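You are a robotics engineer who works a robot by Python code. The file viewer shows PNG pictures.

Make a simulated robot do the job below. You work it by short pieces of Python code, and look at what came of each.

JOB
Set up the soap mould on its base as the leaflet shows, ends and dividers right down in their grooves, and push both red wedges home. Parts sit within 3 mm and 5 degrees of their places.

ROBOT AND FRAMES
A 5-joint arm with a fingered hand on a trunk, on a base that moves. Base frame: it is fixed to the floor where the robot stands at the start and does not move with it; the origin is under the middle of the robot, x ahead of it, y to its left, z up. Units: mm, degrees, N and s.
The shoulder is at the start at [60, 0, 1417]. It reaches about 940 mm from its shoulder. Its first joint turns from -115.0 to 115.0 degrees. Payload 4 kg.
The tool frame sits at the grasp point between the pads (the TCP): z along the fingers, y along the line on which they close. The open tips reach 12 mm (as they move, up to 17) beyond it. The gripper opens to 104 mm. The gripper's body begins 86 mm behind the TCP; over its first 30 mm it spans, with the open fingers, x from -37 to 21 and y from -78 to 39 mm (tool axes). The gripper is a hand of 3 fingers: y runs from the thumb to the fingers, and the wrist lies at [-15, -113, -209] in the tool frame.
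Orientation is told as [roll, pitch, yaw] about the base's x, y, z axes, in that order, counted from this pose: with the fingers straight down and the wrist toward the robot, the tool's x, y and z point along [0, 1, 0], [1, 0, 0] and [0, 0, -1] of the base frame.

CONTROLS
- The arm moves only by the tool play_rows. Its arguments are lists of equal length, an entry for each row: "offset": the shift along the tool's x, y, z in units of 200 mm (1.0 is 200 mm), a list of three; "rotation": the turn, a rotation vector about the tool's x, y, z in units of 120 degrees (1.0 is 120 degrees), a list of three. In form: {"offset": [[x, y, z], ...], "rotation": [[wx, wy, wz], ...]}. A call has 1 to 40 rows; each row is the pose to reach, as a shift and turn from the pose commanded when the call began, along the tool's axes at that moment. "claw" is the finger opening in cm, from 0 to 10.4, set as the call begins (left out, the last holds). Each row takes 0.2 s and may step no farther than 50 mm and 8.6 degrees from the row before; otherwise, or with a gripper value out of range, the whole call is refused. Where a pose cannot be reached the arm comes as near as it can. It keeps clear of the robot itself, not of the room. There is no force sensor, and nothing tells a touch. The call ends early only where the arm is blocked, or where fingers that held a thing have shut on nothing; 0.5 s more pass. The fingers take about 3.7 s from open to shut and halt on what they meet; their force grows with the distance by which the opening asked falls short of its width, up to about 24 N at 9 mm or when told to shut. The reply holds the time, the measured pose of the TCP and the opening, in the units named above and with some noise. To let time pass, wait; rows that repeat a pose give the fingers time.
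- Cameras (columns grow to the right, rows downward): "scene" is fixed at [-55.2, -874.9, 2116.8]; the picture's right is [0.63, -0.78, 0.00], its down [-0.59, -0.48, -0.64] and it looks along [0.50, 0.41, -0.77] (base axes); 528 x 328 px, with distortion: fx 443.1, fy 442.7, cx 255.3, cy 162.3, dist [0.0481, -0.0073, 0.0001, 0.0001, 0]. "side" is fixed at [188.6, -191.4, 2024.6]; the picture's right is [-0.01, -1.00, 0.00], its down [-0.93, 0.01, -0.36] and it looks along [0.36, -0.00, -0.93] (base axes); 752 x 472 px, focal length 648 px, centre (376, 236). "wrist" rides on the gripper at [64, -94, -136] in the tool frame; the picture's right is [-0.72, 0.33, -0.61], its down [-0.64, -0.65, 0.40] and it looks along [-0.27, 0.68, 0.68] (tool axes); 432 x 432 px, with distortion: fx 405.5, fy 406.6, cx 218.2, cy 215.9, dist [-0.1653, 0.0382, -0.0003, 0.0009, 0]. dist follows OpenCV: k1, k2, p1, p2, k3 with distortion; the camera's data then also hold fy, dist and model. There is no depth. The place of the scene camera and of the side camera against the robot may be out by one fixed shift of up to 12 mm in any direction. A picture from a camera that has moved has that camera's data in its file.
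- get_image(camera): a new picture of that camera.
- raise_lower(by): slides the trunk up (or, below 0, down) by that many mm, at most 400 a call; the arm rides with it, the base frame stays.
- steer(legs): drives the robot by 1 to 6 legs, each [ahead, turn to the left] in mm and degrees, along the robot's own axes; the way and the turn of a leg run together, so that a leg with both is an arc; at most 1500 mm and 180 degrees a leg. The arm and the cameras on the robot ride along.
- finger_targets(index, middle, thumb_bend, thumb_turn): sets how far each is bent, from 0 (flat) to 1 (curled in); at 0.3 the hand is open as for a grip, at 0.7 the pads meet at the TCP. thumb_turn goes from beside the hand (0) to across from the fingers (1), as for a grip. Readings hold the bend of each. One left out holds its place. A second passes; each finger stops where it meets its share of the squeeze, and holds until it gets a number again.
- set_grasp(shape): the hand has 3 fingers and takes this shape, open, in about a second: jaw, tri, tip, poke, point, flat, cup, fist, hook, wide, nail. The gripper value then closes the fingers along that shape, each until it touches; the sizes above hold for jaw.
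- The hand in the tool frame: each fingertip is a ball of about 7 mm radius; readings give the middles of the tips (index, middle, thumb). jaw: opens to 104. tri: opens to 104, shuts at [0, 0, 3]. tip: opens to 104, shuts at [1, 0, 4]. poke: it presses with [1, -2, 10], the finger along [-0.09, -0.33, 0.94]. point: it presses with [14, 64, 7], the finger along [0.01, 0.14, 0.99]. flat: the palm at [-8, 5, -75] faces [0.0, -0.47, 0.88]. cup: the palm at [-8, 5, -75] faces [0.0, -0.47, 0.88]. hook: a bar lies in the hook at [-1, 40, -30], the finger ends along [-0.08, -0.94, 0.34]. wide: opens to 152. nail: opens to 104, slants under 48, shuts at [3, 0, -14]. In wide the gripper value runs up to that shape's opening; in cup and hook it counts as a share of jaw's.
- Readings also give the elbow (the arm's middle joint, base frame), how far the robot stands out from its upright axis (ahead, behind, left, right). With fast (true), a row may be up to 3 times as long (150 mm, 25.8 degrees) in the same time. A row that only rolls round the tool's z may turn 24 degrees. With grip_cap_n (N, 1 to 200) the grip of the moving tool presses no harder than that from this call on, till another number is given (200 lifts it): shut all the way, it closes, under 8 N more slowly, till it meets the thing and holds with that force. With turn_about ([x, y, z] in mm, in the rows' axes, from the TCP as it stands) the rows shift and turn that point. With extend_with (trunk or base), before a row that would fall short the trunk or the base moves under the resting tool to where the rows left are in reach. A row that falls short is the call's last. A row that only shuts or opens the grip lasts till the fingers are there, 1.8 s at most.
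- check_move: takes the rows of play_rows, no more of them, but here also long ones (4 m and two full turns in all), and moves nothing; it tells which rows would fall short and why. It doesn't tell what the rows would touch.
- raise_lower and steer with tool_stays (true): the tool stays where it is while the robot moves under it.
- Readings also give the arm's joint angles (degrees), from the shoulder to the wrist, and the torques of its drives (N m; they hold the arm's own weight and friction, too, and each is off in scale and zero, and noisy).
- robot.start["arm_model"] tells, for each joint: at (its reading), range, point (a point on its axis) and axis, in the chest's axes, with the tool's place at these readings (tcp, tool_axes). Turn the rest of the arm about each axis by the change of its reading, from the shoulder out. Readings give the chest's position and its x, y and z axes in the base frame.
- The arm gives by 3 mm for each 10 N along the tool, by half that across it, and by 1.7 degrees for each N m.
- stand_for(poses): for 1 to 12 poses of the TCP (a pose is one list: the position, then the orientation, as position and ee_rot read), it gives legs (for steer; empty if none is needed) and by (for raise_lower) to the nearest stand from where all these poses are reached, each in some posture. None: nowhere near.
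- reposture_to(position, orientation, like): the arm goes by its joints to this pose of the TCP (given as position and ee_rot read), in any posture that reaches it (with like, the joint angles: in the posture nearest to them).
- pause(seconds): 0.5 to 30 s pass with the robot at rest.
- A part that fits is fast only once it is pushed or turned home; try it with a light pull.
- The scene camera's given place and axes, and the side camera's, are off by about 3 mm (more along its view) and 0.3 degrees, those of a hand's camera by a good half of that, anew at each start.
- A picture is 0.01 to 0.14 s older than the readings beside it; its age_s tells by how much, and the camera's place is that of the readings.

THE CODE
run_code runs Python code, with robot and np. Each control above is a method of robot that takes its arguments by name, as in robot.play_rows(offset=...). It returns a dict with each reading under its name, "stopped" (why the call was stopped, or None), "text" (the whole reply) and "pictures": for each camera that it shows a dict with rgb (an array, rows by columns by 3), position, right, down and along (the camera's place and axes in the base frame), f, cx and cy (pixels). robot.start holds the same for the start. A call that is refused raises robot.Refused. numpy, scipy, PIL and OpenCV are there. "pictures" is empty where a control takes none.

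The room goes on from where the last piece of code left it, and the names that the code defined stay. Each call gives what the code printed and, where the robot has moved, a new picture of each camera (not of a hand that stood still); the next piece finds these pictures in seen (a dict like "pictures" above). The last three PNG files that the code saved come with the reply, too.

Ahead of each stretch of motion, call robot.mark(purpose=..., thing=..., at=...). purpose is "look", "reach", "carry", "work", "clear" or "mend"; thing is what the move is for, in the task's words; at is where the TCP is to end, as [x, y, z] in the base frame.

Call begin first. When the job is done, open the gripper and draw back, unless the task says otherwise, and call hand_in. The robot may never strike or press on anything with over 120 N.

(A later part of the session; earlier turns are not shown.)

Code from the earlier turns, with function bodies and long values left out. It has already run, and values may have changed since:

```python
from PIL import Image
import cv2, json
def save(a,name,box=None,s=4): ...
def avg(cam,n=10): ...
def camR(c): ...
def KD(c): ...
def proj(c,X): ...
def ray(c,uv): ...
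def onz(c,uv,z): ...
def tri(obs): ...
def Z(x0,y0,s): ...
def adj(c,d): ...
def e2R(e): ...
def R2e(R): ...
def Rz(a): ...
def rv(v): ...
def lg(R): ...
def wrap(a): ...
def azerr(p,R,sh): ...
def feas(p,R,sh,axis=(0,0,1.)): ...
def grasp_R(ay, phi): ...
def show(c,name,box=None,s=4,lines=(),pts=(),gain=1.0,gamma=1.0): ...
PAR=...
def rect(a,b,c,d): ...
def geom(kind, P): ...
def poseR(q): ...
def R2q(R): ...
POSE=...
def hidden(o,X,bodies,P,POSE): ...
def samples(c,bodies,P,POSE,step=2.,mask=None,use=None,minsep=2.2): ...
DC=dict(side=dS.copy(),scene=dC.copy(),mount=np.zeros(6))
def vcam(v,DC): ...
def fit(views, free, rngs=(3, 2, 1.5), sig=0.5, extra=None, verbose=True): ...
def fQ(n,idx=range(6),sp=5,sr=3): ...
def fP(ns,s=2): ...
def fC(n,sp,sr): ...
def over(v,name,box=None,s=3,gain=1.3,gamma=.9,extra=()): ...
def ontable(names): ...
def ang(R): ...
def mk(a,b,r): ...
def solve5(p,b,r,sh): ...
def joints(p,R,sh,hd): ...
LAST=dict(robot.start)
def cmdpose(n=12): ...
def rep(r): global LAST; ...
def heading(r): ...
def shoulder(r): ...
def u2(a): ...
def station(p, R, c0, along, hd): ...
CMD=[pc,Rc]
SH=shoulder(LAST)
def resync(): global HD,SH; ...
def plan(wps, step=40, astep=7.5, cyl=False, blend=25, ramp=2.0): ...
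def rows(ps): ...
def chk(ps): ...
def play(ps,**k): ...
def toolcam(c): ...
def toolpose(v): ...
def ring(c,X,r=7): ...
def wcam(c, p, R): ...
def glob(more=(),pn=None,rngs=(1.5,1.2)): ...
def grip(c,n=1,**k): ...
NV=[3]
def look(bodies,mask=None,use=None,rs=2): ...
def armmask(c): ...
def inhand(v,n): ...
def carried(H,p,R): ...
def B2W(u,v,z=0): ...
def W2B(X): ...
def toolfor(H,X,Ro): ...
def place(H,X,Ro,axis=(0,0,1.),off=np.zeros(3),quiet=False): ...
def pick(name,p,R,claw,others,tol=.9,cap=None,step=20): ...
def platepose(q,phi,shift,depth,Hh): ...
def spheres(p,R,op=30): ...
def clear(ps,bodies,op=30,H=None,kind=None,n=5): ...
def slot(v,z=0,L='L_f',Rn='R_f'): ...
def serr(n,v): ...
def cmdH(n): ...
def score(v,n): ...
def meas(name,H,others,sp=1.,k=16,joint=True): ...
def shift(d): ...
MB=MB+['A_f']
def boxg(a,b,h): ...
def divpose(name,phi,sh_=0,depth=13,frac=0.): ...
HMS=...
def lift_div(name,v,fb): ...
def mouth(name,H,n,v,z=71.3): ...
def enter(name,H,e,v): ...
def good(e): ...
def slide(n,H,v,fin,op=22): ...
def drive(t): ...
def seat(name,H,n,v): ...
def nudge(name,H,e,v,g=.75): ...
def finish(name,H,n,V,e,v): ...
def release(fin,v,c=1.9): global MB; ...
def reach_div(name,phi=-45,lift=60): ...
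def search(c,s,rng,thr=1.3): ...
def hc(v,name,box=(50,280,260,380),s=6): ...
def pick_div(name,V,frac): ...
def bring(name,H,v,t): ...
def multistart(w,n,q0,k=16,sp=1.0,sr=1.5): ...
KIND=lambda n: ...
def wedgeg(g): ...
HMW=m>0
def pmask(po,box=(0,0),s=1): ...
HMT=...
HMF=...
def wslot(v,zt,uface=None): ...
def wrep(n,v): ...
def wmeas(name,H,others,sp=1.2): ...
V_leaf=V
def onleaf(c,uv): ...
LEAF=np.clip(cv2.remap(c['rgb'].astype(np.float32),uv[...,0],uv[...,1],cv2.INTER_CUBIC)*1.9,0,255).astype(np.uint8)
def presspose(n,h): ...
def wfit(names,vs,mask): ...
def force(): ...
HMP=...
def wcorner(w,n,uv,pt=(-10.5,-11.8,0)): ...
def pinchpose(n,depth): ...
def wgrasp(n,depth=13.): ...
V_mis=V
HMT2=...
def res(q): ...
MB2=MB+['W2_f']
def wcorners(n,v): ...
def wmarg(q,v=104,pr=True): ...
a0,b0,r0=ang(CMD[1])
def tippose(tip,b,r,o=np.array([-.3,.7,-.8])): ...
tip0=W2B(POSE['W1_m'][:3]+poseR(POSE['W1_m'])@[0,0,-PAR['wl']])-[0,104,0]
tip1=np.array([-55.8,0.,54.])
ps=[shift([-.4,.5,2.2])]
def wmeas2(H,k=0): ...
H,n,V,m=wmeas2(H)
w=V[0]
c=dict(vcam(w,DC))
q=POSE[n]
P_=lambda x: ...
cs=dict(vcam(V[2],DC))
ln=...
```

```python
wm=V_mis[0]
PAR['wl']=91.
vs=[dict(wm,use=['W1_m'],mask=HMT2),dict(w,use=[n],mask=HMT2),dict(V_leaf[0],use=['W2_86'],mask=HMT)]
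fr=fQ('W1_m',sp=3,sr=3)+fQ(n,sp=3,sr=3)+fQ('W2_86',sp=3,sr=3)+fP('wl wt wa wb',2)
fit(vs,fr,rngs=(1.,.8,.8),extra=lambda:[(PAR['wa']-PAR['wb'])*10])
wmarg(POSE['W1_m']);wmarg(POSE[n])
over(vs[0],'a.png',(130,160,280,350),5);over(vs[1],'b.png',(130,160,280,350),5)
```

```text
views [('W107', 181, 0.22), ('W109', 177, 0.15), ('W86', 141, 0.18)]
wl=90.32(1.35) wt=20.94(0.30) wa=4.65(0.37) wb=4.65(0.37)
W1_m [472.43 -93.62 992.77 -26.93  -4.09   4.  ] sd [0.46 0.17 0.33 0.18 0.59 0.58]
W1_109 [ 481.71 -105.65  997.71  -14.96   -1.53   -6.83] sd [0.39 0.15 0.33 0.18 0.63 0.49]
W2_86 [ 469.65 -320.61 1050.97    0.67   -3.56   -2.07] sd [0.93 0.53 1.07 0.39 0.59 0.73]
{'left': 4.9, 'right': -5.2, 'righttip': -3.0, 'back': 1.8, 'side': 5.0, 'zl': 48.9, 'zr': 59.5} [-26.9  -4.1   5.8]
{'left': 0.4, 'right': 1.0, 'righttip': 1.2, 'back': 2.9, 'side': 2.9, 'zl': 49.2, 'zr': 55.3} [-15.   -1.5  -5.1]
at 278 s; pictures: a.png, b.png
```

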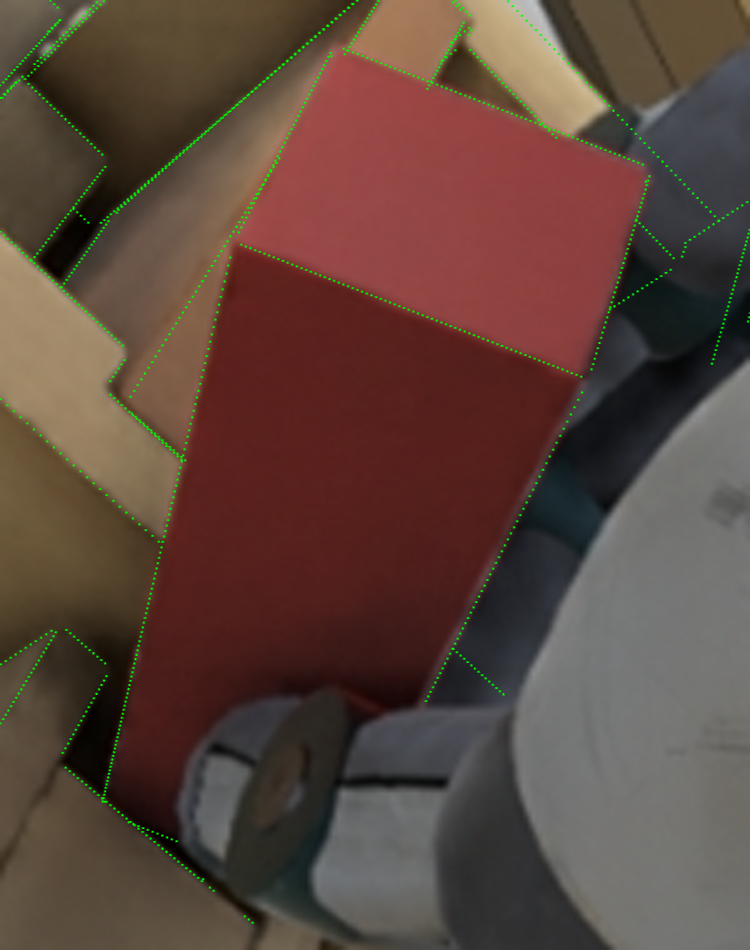

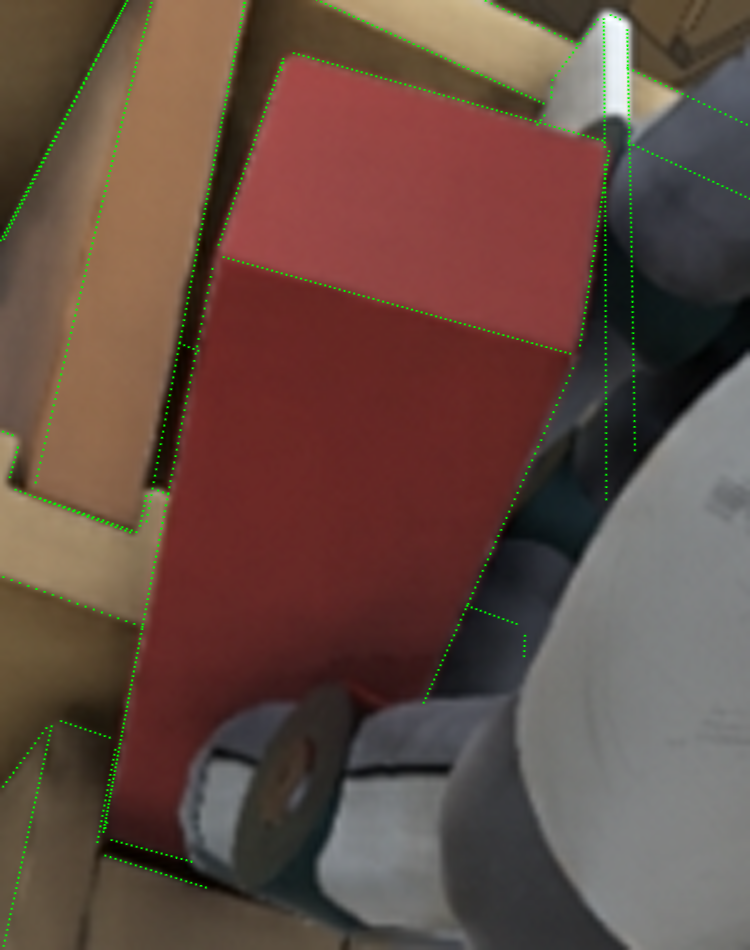

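```python
PAR.update(wl=90.5,wt=21.,wa=4.65,wb=4.65)
H=inhand(w,n);print(H[0],R2q(H[1]))
pp,RR=toolpose(w);print([W2B(pp+RR@np.array(f)) for f in LAST['fingertips']])
pinH=np.array([2.8,-.5,3.5]);a0,b0,r0=ang(CMD[1]);pin0=CMD[0]+CMD[1]@pinH
def pinpose(d,dr,db=0):
    X=pin0+d;p=X.copy()
    for i in range(6): R=solve5(p,b0+db,r0+dr,SH);p=X-R@pinH
    return p,R
ps=[pinpose([0,-.6,-1],0),pinpose([0,-2,-1.8],-.6),pinpose([0,-3.5,-2.2],-1.6),pinpose([0,-4.8,-2.4],-2.5)]
clear(ps+[pinpose([0,-8.5,-2.6],-5)],MB2,8)
tq0=np.array(LAST['joint torques'])
play(ps);force()
# expected swing about the pinch as the fit's start
Rg=CMD[1].T@rv(np.array([9.,0,0]))@CMD[1];Hg=(pinH+Rg@(H[0]-pinH),Rg@H[1])
Hprev=H
H,n,V,m=wmeas2(Hg)
```

```text
[ 32.07  -0.75 -49.55] [153.24  -6.43  81.96]
[array([-43.08, 109.15,  82.95]), array([-46.76,  91.83,  79.17]), array([-65.81, 109.2 ,  80.25])]
[('D1_f', (-1.1, 'middle', 4)), ('R_f', (-0.7, 'middle', 3)), ('B_f', (11.2, 'index', 0)), ('base', (14.5, 'thumb', 4)), ('D2_f', (45.4, 'middle', 4))]
t 279.1 stop None pos [481.5, -130.9, 939.7] rot [11.1, -6.4, -14.4] grip 8.3 base [-30.0, -199.1, 92.9] chest [-28.3, -199.8, 1190.7] hd 93.22
  j [95.0, 33.5, 0.0, 127.5, 0.0, -25.7, 15.8] tq [0.61, -15.35, -0.18, -3.59, -0.11, -0.63, 0.01] tips [[5.5, 10.6, 3.9], [-11.6, 10.6, 3.8], [0.0, -11.6, 3.0]]
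  err [-0.61  1.01 -0.7 ] [-0.11 -0.08  0.1 ]
force up, out [-3.    2.32] per joint [-1.97  0.79  0.21]
rep-cmd [-1.59  1.45 -1.03] [-0.05 -0.08  0.13]
views [('W110', 1110, 0.3)]

W110 [ 0.03  0.43 -0.19 -0.08  0.01 -0.03] sd [0.17 0.25 0.17 0.06 0.05 0.04]
views [('W110', 211, 0.19)]

W1_110 [ 477.83 -116.68  995.83   -7.86   -3.92   -3.21] sd [0.42 0.23 0.32 0.17 0.24 0.4 ]
in-hand change [-0.2  -2.62  0.44] [-2.74  0.76 -2.84] | tool-cmd [-0.67  0.96 -0.54] [-0.11 -0.03  0.03]
[[ 12.27  -2.04 -59.37]
 [  9.13 -18.03 -64.56]
 [-10.56  -3.05 -60.59]]
{'left': 0.9, 'right': 1.5, 'righttip': 0.8, 'back': 4.8, 'side': 2.8, 'zl': 46.5, 'zr': 49.7} [-7.9 -3.9 -1.4]
at 279 s; pictures: scene, wrist, side, a.png
```

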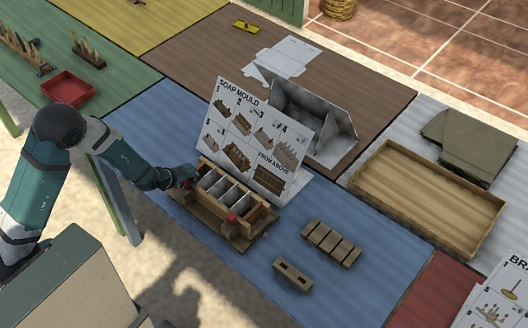

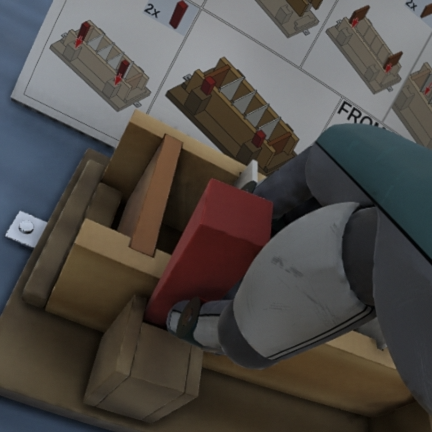

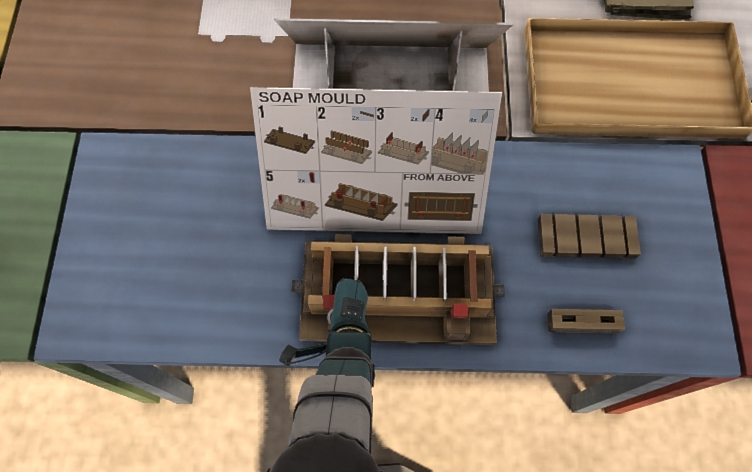

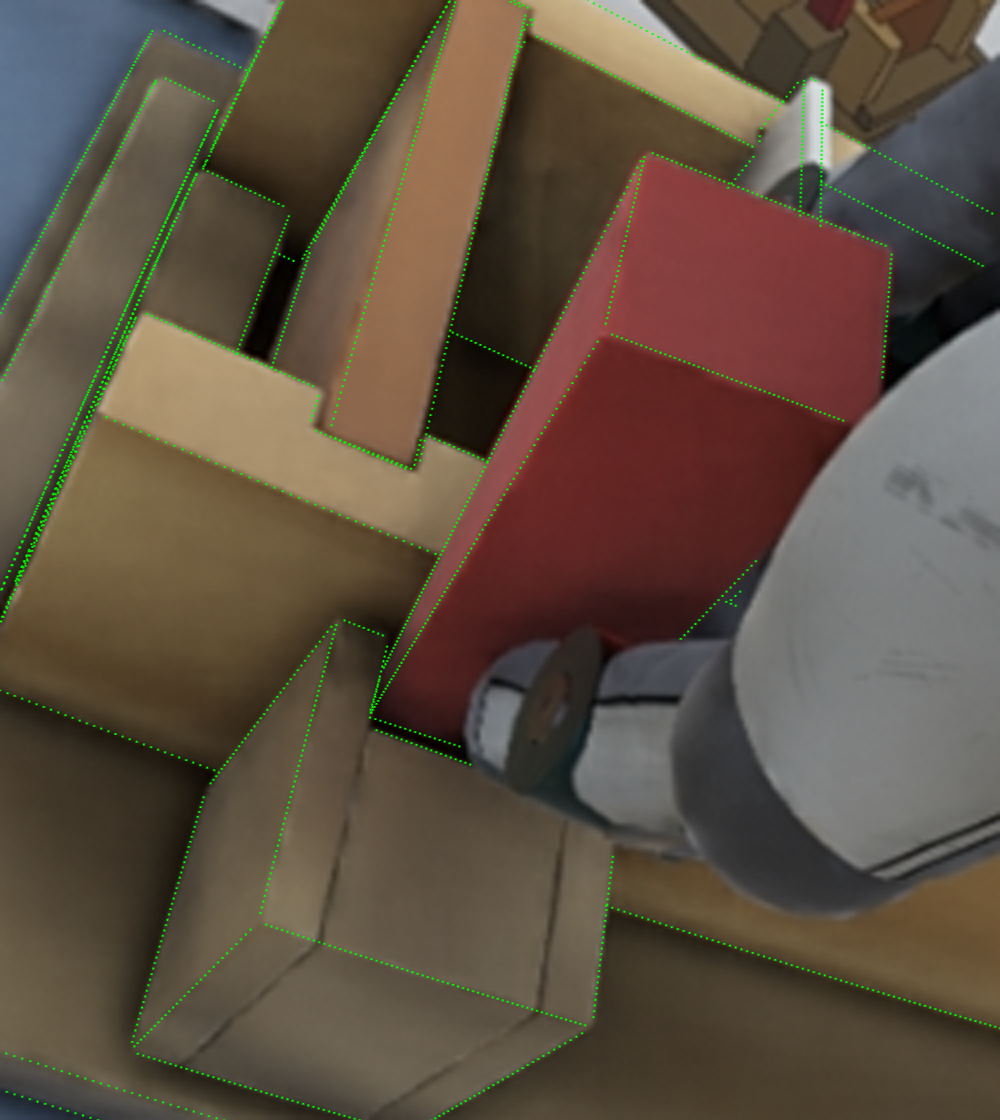

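```python
ps=[pinpose([-.3,-6.2,-2.4],-3),pinpose([-.6,-7.6,-2.4],-3.6),pinpose([-.7,-8.6,-2.4],-4)]
play(ps);force()
Rg=CMD[1].T@rv(np.array([7.,0,0]))@CMD[1];Hg=(pinH+Rg@(H[0]-pinH),Rg@H[1])
H,n,V,m=wmeas2(Hg)
```

```text
t 280.0 stop None pos [482.9, -133.6, 941.0] rot [10.3, -6.8, -13.8] grip 8.4 base [-30.0, -199.1, 92.9] chest [-27.2, -199.6, 1189.7] hd 93.21
  j [95.2, 33.5, 0.0, 127.5, 0.0, -25.7, 14.6] tq [3.08, -14.19, -0.25, -2.47, -0.06, -0.21, -0.02] tips [[7.7, 11.2, 4.0], [-10.9, 7.9, 2.6], [-0.3, -10.9, 2.2]]
  err [1.44 2.06 0.54] [ 0.08 -0.3  -0.12]
force up, out [-1.38  3.44] per joint [0.29 4.56 3.11]
rep-cmd [ 0.19  2.79 -0.99] [ 0.17 -0.28 -0.07]
views [('W111', 1149, 0.29)]

W111 [ 0.1   1.    0.26  0.01 -0.02 -0.08] sd [0.16 0.26 0.17 0.06 0.05 0.04]
views [('W111', 198, 0.18)]

W1_111 [ 479.33 -122.71  997.77   -3.79   -1.05    1.72] sd [0.4  0.23 0.31 0.19 0.18 0.5 ]
in-hand change [ 2.99  0.69 -0.03] [ 2.97 -2.09 -4.47] | tool-cmd [ 0.44  2.42 -0.07] [ 0.1  -0.16 -0.11]
[[ 14.4   -1.76 -59.15]
 [  6.45 -18.64 -62.44]
 [ -9.02  -3.65 -61.07]]
{'left': 0.8, 'right': 1.6, 'righttip': 1.3, 'back': 2.5, 'side': 3.9, 'zl': 48.4, 'zr': 50.0} [-3.8 -1.1  3.5]
at 280 s; pictures: scene, wrist, side, a.png
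```

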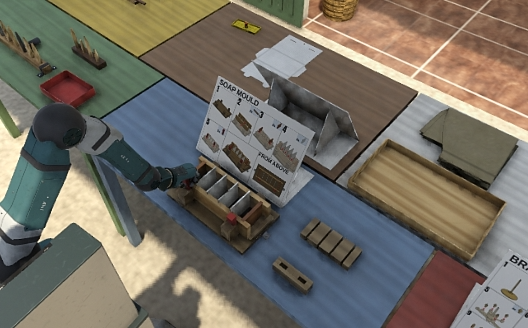

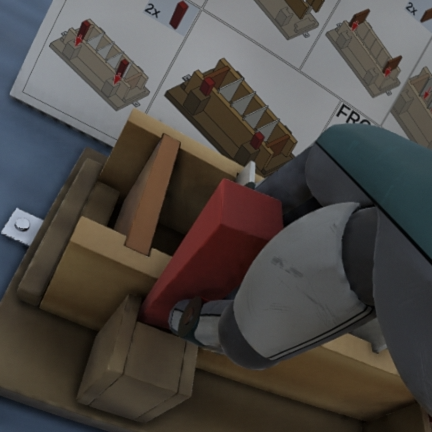

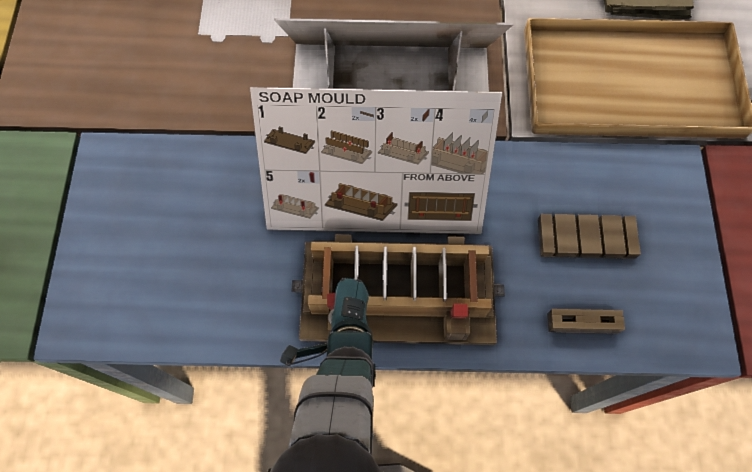

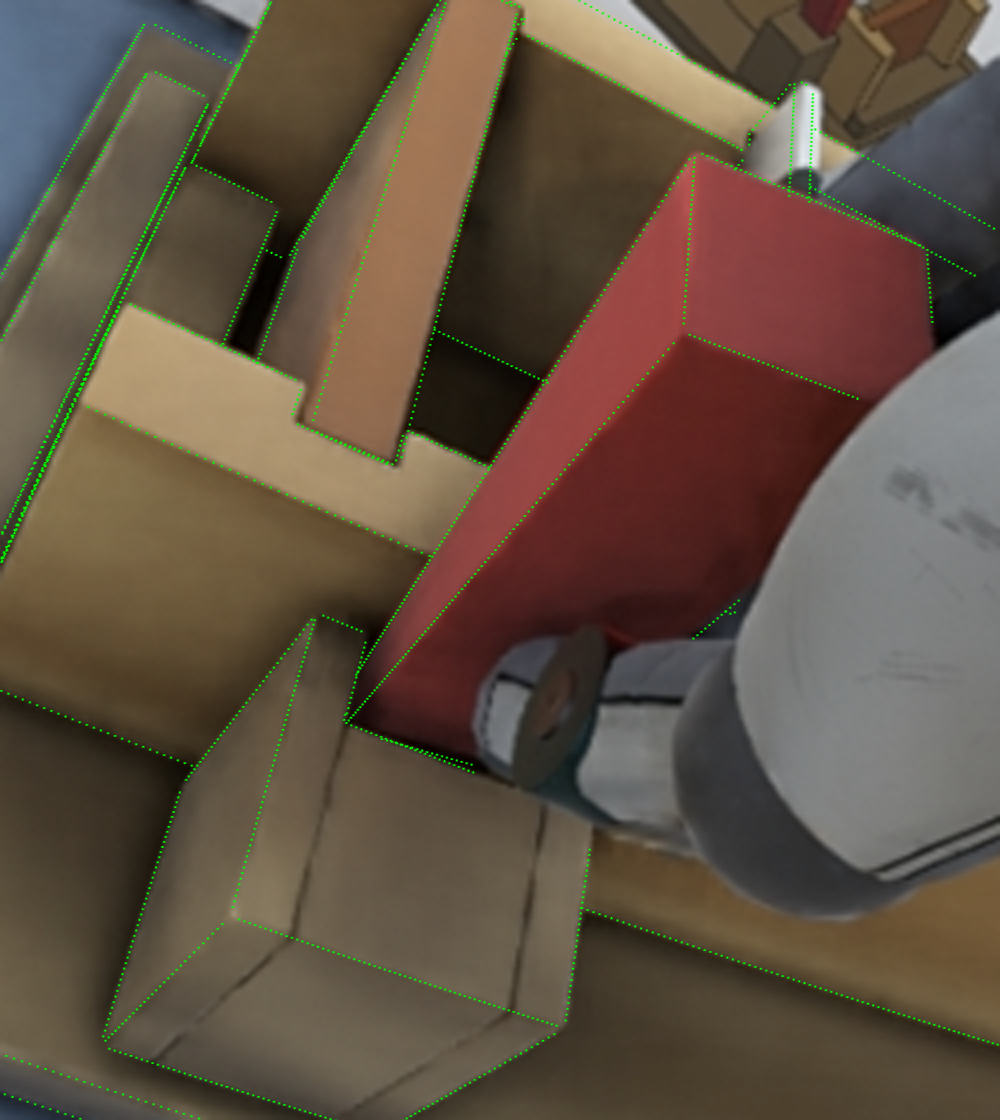

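```python
print(LAST['bend'])
r=rep(robot.finger_targets(index=.57,thumb_bend=.57));print(LAST['bend'])
X,Ro=wslot(104,93);POSE['W1_f']=np.r_[X,R2q(Ro)];MB2=MB+['W2_f','W1_f']
V=wfit(['W1_f'],[104],HMW|HMT);over(V[0],'a.png',(50,140,300,420),4)
```

```text
[0.67, 0.7, 0.66, 1.0]
t 281.2 stop None pos [482.2, -134.6, 940.2] rot [10.2, -6.7, -13.7] grip 27.0 base [-30.0, -199.1, 92.9] chest [-27.3, -199.8, 1189.6] hd 93.20
  j [95.2, 33.4, 0.0, 127.5, 0.0, -25.8, 14.5] tq [2.29, -13.26, -0.25, -2.27, -0.08, -0.09, -0.02] tips [[6.5, 17.0, 3.9], [-10.9, 7.9, 2.6], [-2.4, -23.5, 2.4]]
[0.62, 0.7, 0.58, 1.0]
rep-cmd [-0.91  2.19 -0.19] [ 0.15 -0.4  -0.02]
views [('W112', 987, 0.24), ('S112', 583, 0.18), ('C112', 256, 0.12)]

W112 [ 0.19  0.31  0.46  0.02 -0.04 -0.07] sd [0.32 0.33 0.31 0.08 0.09 0.05]
R_f [ 494.38 -233.15  858.82    0.01    0.14   -1.77] sd [0.17 0.16 0.06]
L_f [ 594.07 -236.66  858.95    0.05    0.04  178.24] sd [0.12 0.06]
W1_f [ 479.92 -127.1   950.8    -0.2    -4.58   -1.67] sd [0.43 0.3  0.57 0.58 0.54 0.48]
WEDGE far top edge [ 0.5   1.55 93.37] far tip edge [0.4  1.24 2.57] angles [-0.2  -4.58  0.1 ] side face u -47.70
tool-cmd [0.2  1.49 0.67] [ 0.09 -0.23 -0.08] R_f [-39.92  -0.02   0.55] L_f [59.83 -0.44  0.68]
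[[ 19.35  -3.65 -11.94]
 [  6.9  -18.76 -13.89]
 [-22.11  -4.05 -13.49]]
at 281 s; pictures: scene, wrist, side, a.png
```

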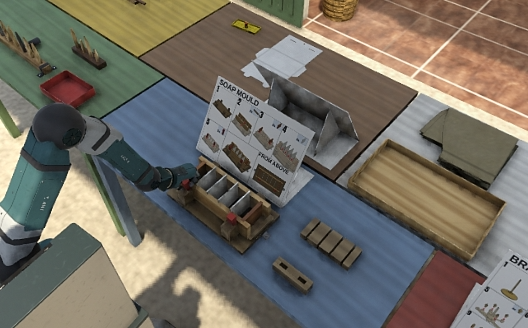

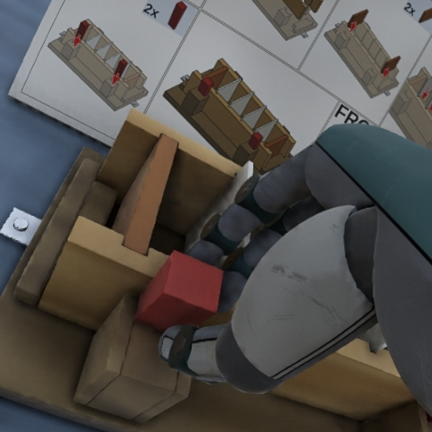

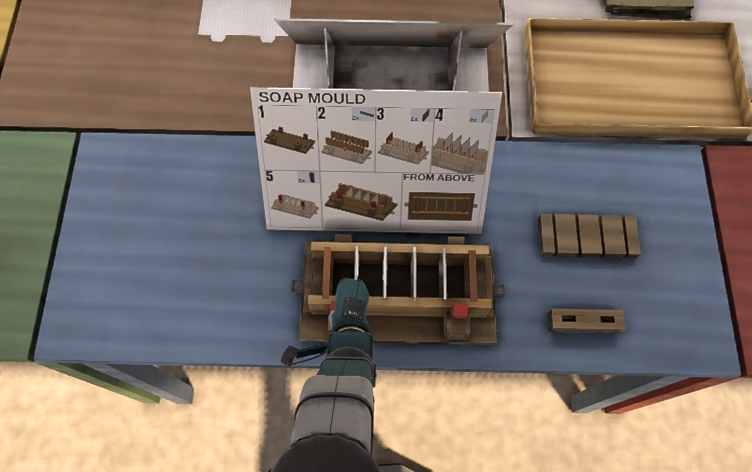

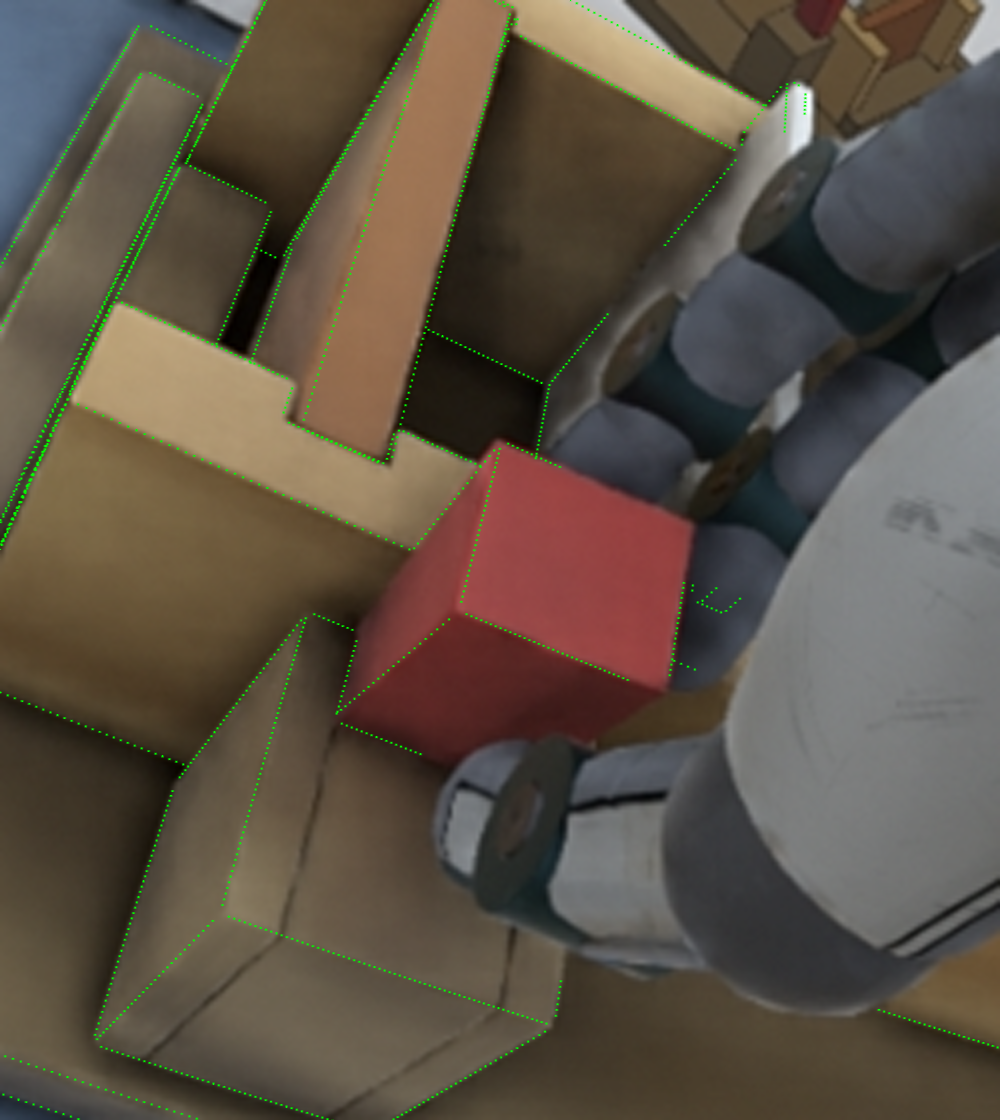

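```python
off=np.array([0.3,.3,-1.])
def presspose(n,h,b=46.):
    q=POSE[n];R=solve5(q[:3],b,0.,SH)
    p=q[:3]+[0,0,7+h]-R@np.array([-1.6,0.,3.3])-off
    return p,solve5(p,b,0.,SH)
pp_=presspose('W1_f',6);print(pp_[0]-CMD[0])
robot.mark(purpose='reach',thing='top of the second red wedge',at=list(pp_[0]))
ps=[shift([0,1.2,1.5])]+plan([shift([0,1.3,4]),shift([0,1.3,25]),pp_],step=9,astep=5,ramp=1,blend=4)
clear(ps[3:],MB2,27)
play(ps)
grip(0,1,grip_cap_n=200)
V=wfit(['W1_f'],[104],HMP);over(V[0],'a.png',s=2)
```

```text
[-2.23  9.87 27.62]
[('W1_f', (1.9, 'thumb', 0)), ('D1_f', (9.1, 'middle', 0)), ('R_f', (22.5, 'middle', 0)), ('B_f', (31.4, 'index', 4)), ('base', (35.4, 'thumb', 0))]
t 283.3 stop None pos [479.6, -125.5, 966.6] rot [0.1, -7.2, -0.3] grip 36.3 base [-30.0, -199.1, 92.9] chest [-27.8, -199.0, 1190.0] hd 93.20
  j [93.3, 28.8, 0.0, 127.6, 0.0, -20.5, 0.2] tq [-0.56, -14.77, -0.02, -4.47, -0.13, -0.8, 0.11] tips [[6.3, 25.1, 4.0], [-10.9, 7.9, 2.6], [-1.8, -26.4, 2.9]]
  err [ 0.37  0.29 -1.48] [ 0.1  -0.2  -0.23]
t 283.9 stop None pos [479.7, -125.4, 966.6] rot [0.2, -7.2, -0.3] grip 15.6 base [-30.0, -199.1, 92.9] chest [-27.7, -199.0, 1190.0] hd 93.20
  j [93.3, 28.8, 0.0, 127.6, 0.0, -20.5, 0.3] tq [-0.45, -15.12, -0.09, -4.6, -0.12, -0.71, 0.13] tips [[6.4, 18.1, 5.0], [-11.1, 4.1, 4.0], [0.1, -18.5, 3.5]]
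  err [ 0.47  0.39 -1.48] [ 0.2  -0.2  -0.22]
rep-cmd [-1.01  0.49 -3.21] [ 0.29 -0.26 -0.15]
views [('W113', 852, 0.19), ('S113', 621, 0.17), ('C113', 283, 0.11)]

W113 [ 0.7   0.58 -0.48 -0.01 -0.04 -0.31] sd [0.3  0.32 0.33 0.06 0.08 0.05]
R_f [ 494.47 -233.15  858.82    0.01    0.1    -1.76] sd [0.18 0.17 0.05]
L_f [ 594.14 -236.66  858.95    0.05    0.04  178.23] sd [0.11 0.06]
W1_f [ 479.64 -126.89  948.53   -0.53   -4.33   -1.7 ] sd [0.48 0.32 0.72 0.58 0.6  0.64]
WEDGE far top edge [ 0.18  1.74 91.05] far tip edge [-0.32  0.9   0.25] angles [-0.53 -4.33  0.07] side face u -47.67
tool-cmd [ 0.13  0.36 -1.91] [ 0.13 -0.17 -0.38] R_f [-39.83  -0.02   0.55] L_f [59.9  -0.44  0.68]
[[ 19.19   8.14  13.61]
 [  5.54  -9.66  13.68]
 [-17.3    1.05  13.21]]
at 284 s; pictures: scene, wrist, side, a.png
```

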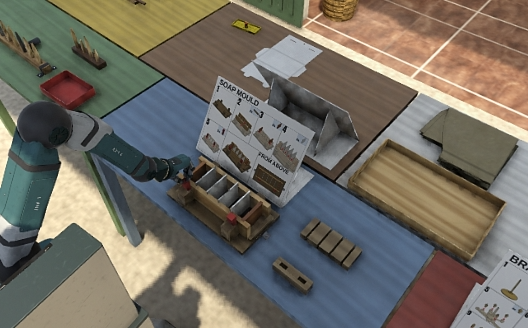

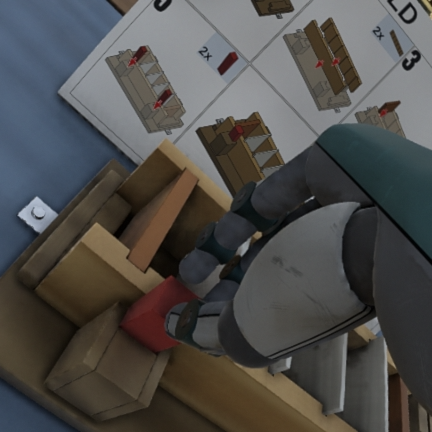

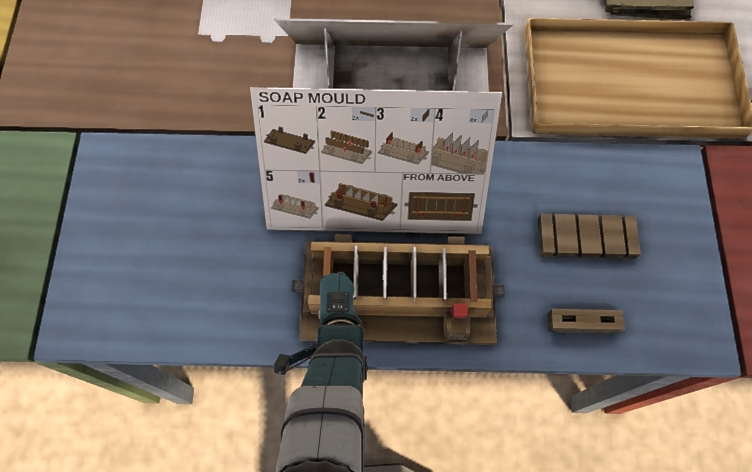

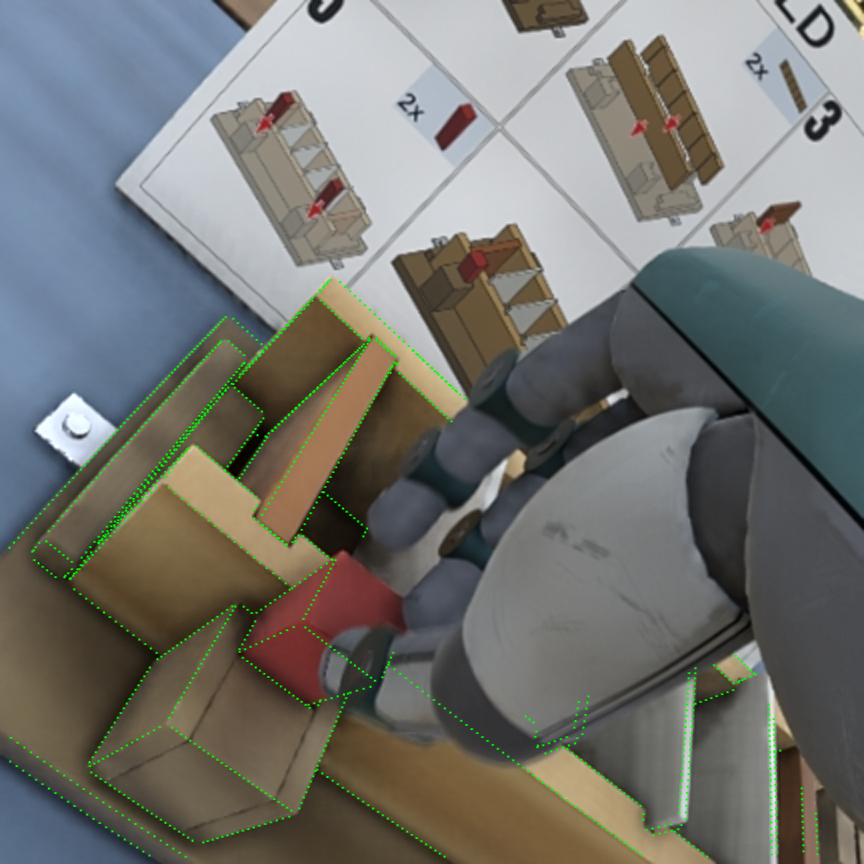

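```python
POSE['W1_f']=np.array([479.5,-127.2,950.8,-.2,-4.5,-1.7])
r=play([shift([0,0,-.5]),shift([0,0,-1]),shift([0,0,-1.5]),shift([0,0,-2])],claw=0,grip_cap_n=200);print(r['text'])
V=wfit(['W1_f'],[104],HMP|HMS);over(V[0],'a.png',(0,200,260,432),4)
```

```text
t 285.6 stop None pos [478.2, -125.7, 965.8] rot [0.2, -7.2, -0.3] grip 0.2 base [-30.0, -199.1, 92.9] chest [-27.7, -199.0, 1190.0] hd 93.20
  j [93.3, 28.8, 0.0, 127.8, 0.0, -20.8, 0.3] tq [-0.79, -14.69, 0.11, -4.4, -0.06, -0.64, 0.06] tips [[6.4, 5.1, 3.3], [-11.0, 1.4, 3.2], [-0.7, -5.6, 1.9]]
  err [-1.03  0.09 -0.28] [ 0.2  -0.2  -0.22]
time: 285.6
position: [478.2, -125.7, 965.8]
ee_rot: [0.2, -7.2, -0.3]
grip_width: 0.2
shape: jaw
bend: [0.7, 0.71, 0.7, 1.0]
fingertips: [[6.4, 5.1, 3.3], [-11.0, 1.4, 3.2], [-0.7, -5.6, 1.9]]
joint angles: [93.3, 28.8, 0.0, 127.8, 0.0, -20.8, 0.3]
joint torques: [-0.79, -14.69, 0.11, -4.4, -0.06, -0.64, 0.06]
elbow: [164.2, -140.6, 1470.7]
joints allow a turn about the tool's z of: [0.0, 0.0]
trunk travel left (down, up): [-703.0, 287.0]
robot x, y, heading: [-30.0, -199.1, 92.9]
stands out: [286.0, 286.0, 326.0, 550.0]
chest position: [-27.7, -199.0, 1190.0]
chest axes: [[-0.0558, 0.9984, 0.0], [-0.9984, -0.0558, 0.0001], [0.0001, 0.0, 1.0]]
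rep-cmd [-1.21  2.19 -1.41] [ 0.28 -0.2  -0.27]
views [('W114', 879, 0.19), ('S114', 625, 0.17), ('C114', 285, 0.11)]

W114 [-0.48 -0.07 -0.55  0.   -0.07 -0.24] sd [0.3  0.32 0.34 0.06 0.08 0.05]
R_f [ 494.49 -233.15  858.82    0.01    0.1    -1.76] sd [0.18 0.17 0.05]
L_f [ 594.11 -236.66  858.95    0.05    0.04  178.21] sd [0.11 0.06]
W1_f [ 479.49 -126.72  950.36   -0.71   -4.07   -1.85] sd [0.49 0.31 0.98 0.56 0.62 0.64]
WEDGE far top edge [ 0.02  1.88 92.83] far tip edge [-0.89  0.77  2.04] angles [-0.71 -4.07 -0.08] side face u -47.65
tool-cmd [-1.14  0.61 -1.09] [ 0.14 -0.17 -0.37] R_f [-39.81  -0.02   0.55] L_f [59.87 -0.44  0.68]
[[ 4.7   7.89 11.8 ]
 [ 1.43 -9.59 11.41]
 [-5.88  0.52 12.5 ]]
at 286 s; pictures: scene, wrist, side, a.png
```

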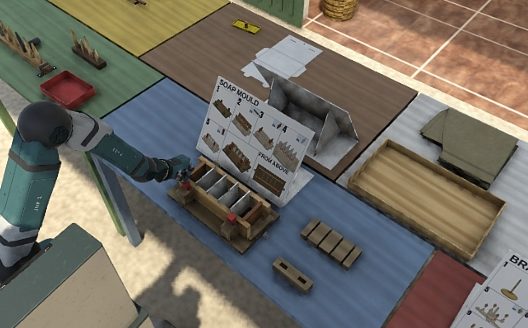

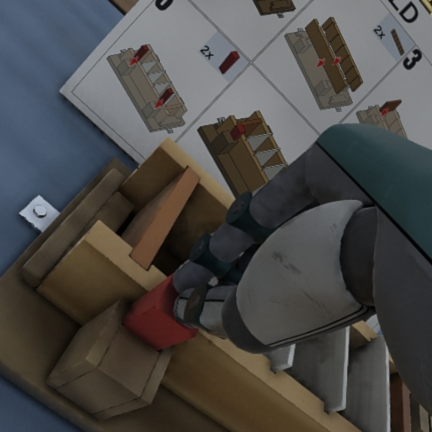

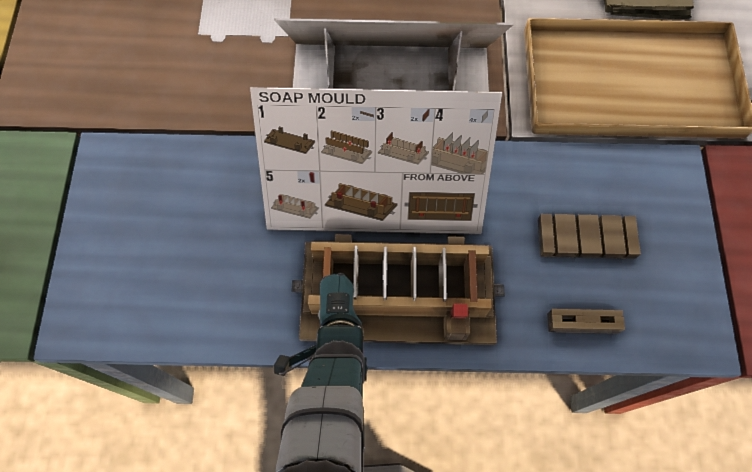

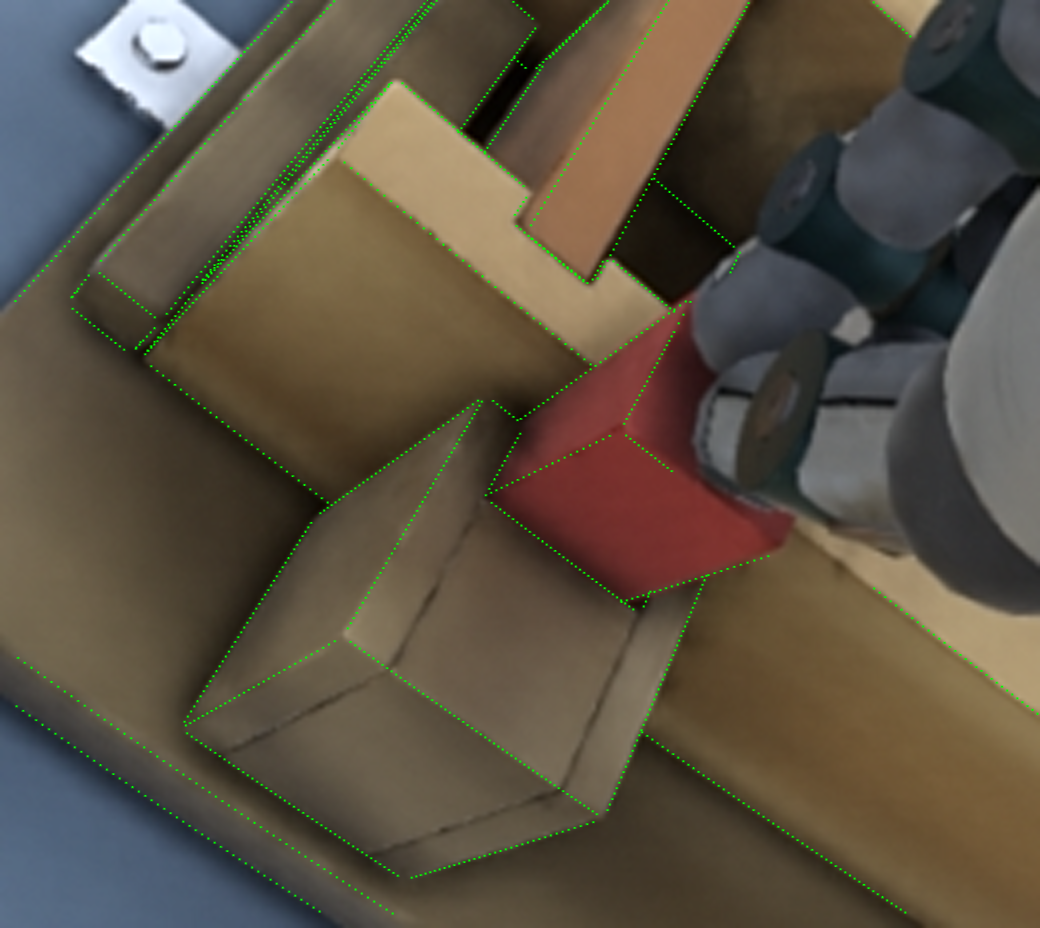

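```python
robot.mark(purpose='work',thing='push the second red wedge home',at=list(CMD[0]+[0,0,-6]))
tq0=np.array(LAST['joint torques']);z0=LAST['position'][2];Pstart=tuple(CMD)
play([shift([z*.06,.3*min(1,z/4),-z]) for z in (2,4.5,8,11.5,15,18.5)]);f=force();print('sunk',z0-LAST['position'][2])
ft=np.array(LAST['fingertips'])
if ft[0,0]<9 and ft[1,0]>-13 and z0-LAST['position'][2]<9 and not LAST['stopped']:
    play([shift([z*.06,0,-z]) for z in (3.5,7,10)]);f=force();print('sunk',z0-LAST['position'][2])
def loaded(names,vs,mask):
    sv=list(CMD);CMD[:]=[np.array(LAST['position']),e2R(LAST['ee_rot'])]
    try: V=wfit(names,vs,mask)
    finally: CMD[:]=sv
    return V
V=loaded(['W1_f'],[104],HMP);over(V[0],'a.png',(0,200,260,432),4)
```

```text
t 287.0 stop None pos [479.2, -123.0, 961.0] rot [-0.1, -7.5, 0.2] grip 0.2 base [-30.0, -199.2, 92.9] chest [-32.0, -198.6, 1190.9] hd 93.19
  j [93.1, 30.3, 0.0, 127.1, 0.0, -21.8, -0.1] tq [-1.69, -1.33, -0.09, 1.58, -0.09, 1.97, -0.13] tips [[5.1, 2.0, 3.2], [-9.8, 0.8, 2.9], [-1.1, -1.9, 0.9]]
  err [-1.14  2.49 13.42] [-0.1  -0.5   0.21]
force up, out [28.67 -6.6 ] per joint [26.15 19.38 19.05]
sunk 4.7999999999999545
t 287.8 stop None pos [479.3, -124.6, 961.2] rot [0.0, -7.9, 0.0] grip 0.2 base [-30.0, -199.2, 92.9] chest [-34.3, -200.9, 1191.1] hd 93.20
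  j [93.2, 30.6, 0.0, 126.9, 0.0, -22.3, 0.0] tq [-2.44, 8.53, -0.15, 5.3, -0.08, 3.84, -0.21] tips [[6.3, 1.4, 3.1], [-9.8, 0.8, 2.9], [-1.1, -1.9, 0.9]]
  err [-1.64  0.89 23.62] [-0.   -0.9   0.02]
force up, out [ 50.04 -12.47] per joint [45.45 31.8  32.82]
sunk 4.599999999999909
rep-cmd [ 0.11 -0.8  -1.67] [ 0.28 -0.18  0.04]
views [('W115', 893, 0.19), ('S115', 626, 0.17), ('C115', 279, 0.1)]

W115 [-0.21  0.29 -0.49 -0.22  0.05 -0.12] sd [0.28 0.31 0.32 0.06 0.08 0.06]
R_f [ 494.59 -233.15  858.82    0.01    0.16   -1.81] sd [0.18 0.17 0.06]
L_f [ 594.19 -236.66  858.95    0.05    0.04  178.21] sd [0.11 0.06]
W1_f [ 479.5  -127.21  950.25   -0.85   -3.99   -1.95] sd [0.44 0.28 0.61 0.5  0.58 0.61]
WEDGE far top edge [-0.22  1.38 92.71] far tip edge [-1.26  0.04  1.93] angles [-0.85 -3.99 -0.17] side face u -47.39
tool-cmd [-0.18 -0.5  -1.16] [-0.08 -0.04 -0.1 ] R_f [-39.71  -0.01   0.55] L_f [59.94 -0.43  0.68]
[[ 1.64  8.35  6.93]
 [ 1.54 -7.77  6.84]
 [-1.57  0.81  8.78]]
at 288 s; pictures: scene, wrist, side, a.png
```

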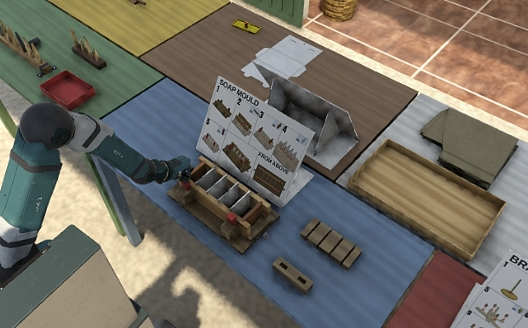

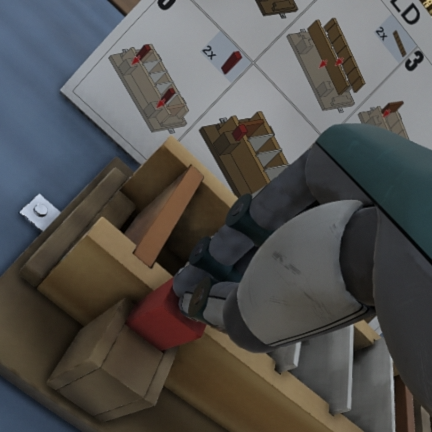

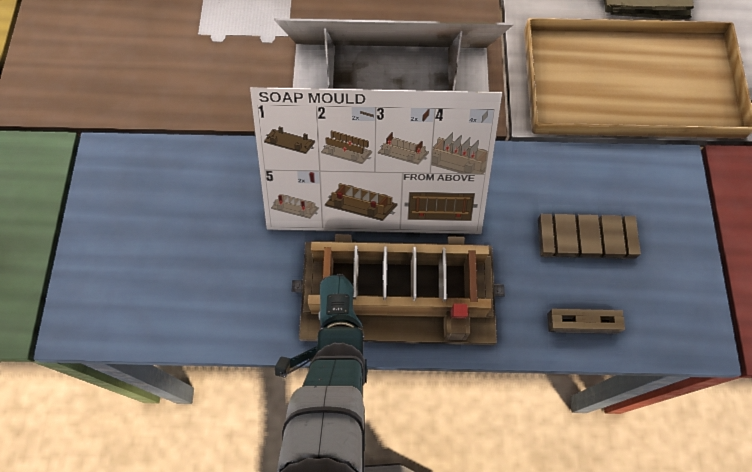

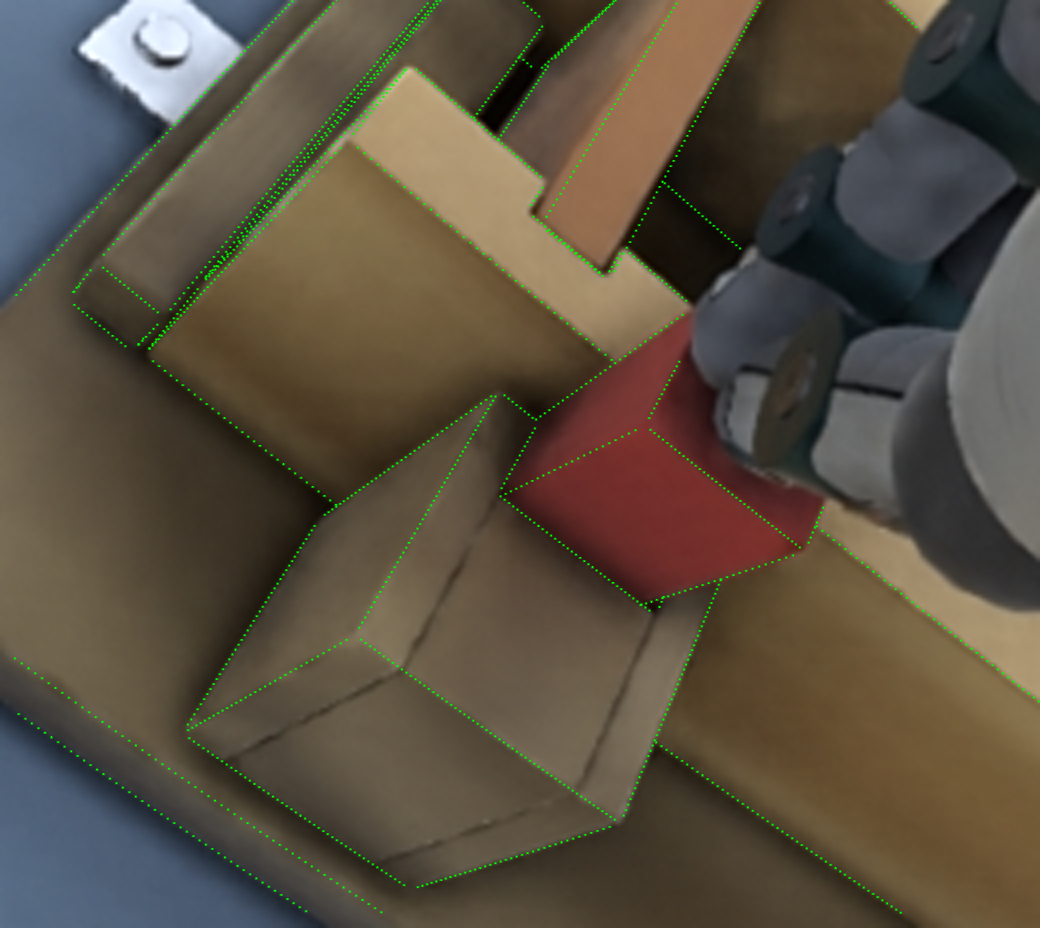

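```python
cor=[((-94.7,179.5,0),(66,438)),((-94.7,179.5,-17.2),(66,472)),((-94.7,-179.5,0),(947,698)),((-94.7,-179.5,-17.2),(946,737)),((94.7,-179.5,0),(1167,400)),((94.7,-179.5,-17.2),(1166,437)),
((67.7,160,69.9),(300,50)),((67.7,-160,69.9),(1085,282)),((-47.5,160,69.9),(170,232)),((-47.5,-160,69.9),(955,462)),
((-89.6,123.9,54.8),(210,352)),((-89.6,84.1,54.8),(305,381)),((-89.6,84.1,0),(305,500)),((-89.6,-84.1,54.8),(720,505)),((-89.6,-123.9,54.8),(820,533)),((-89.6,-123.9,0),(820,650))]
A_=np.array([[*a,1] for a,b in cor]);B2_=np.array([b for a,b in cor],float);M=np.linalg.lstsq(A_,B2_,rcond=None)[0];print(M,(A_@M-B2_).std(0))
im=LEAF.copy()
for b in ['base','R_f','L_f','W1_f','W2_f','D1_f','D4_f']:
    q=POSE[b].copy()
    if b[0]=='W': X,Ro=wslot(104 if b=='W1_f' else -104,92.2,-47.5);q=np.r_[X,R2q(Ro)]
    for a_,b_ in geom(KIND(b),PAR)[0]@poseR(q).T+q[:3]:
        if b[0]!='W' and min(W2B(a_)[2],W2B(b_)[2])<40 or b[0]=='W' and min(W2B(a_)[2],W2B(b_)[2])<40: continue
        p1,p2=[np.r_[W2B(x),1]@M for x in(a_,b_)]
        cv2.line(im,tuple(np.round(p1*16).astype(int)),tuple(np.round(p2*16).astype(int)),(0,255,0),1,cv2.LINE_AA,4)
Image.fromarray(im).save('a.png')
Image.fromarray(np.hstack([im[180:420,170:400],im[330:570,680:910]])).resize((1380,720),Image.BICUBIC).save('b.png')
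```

```text
[[  1.15  -1.57]
 [ -2.46  -0.73]
 [  0.01  -2.11]
 [615.77 419.27]] [1.43 1.3 ]
at 288 s; pictures: a.png, b.png
```

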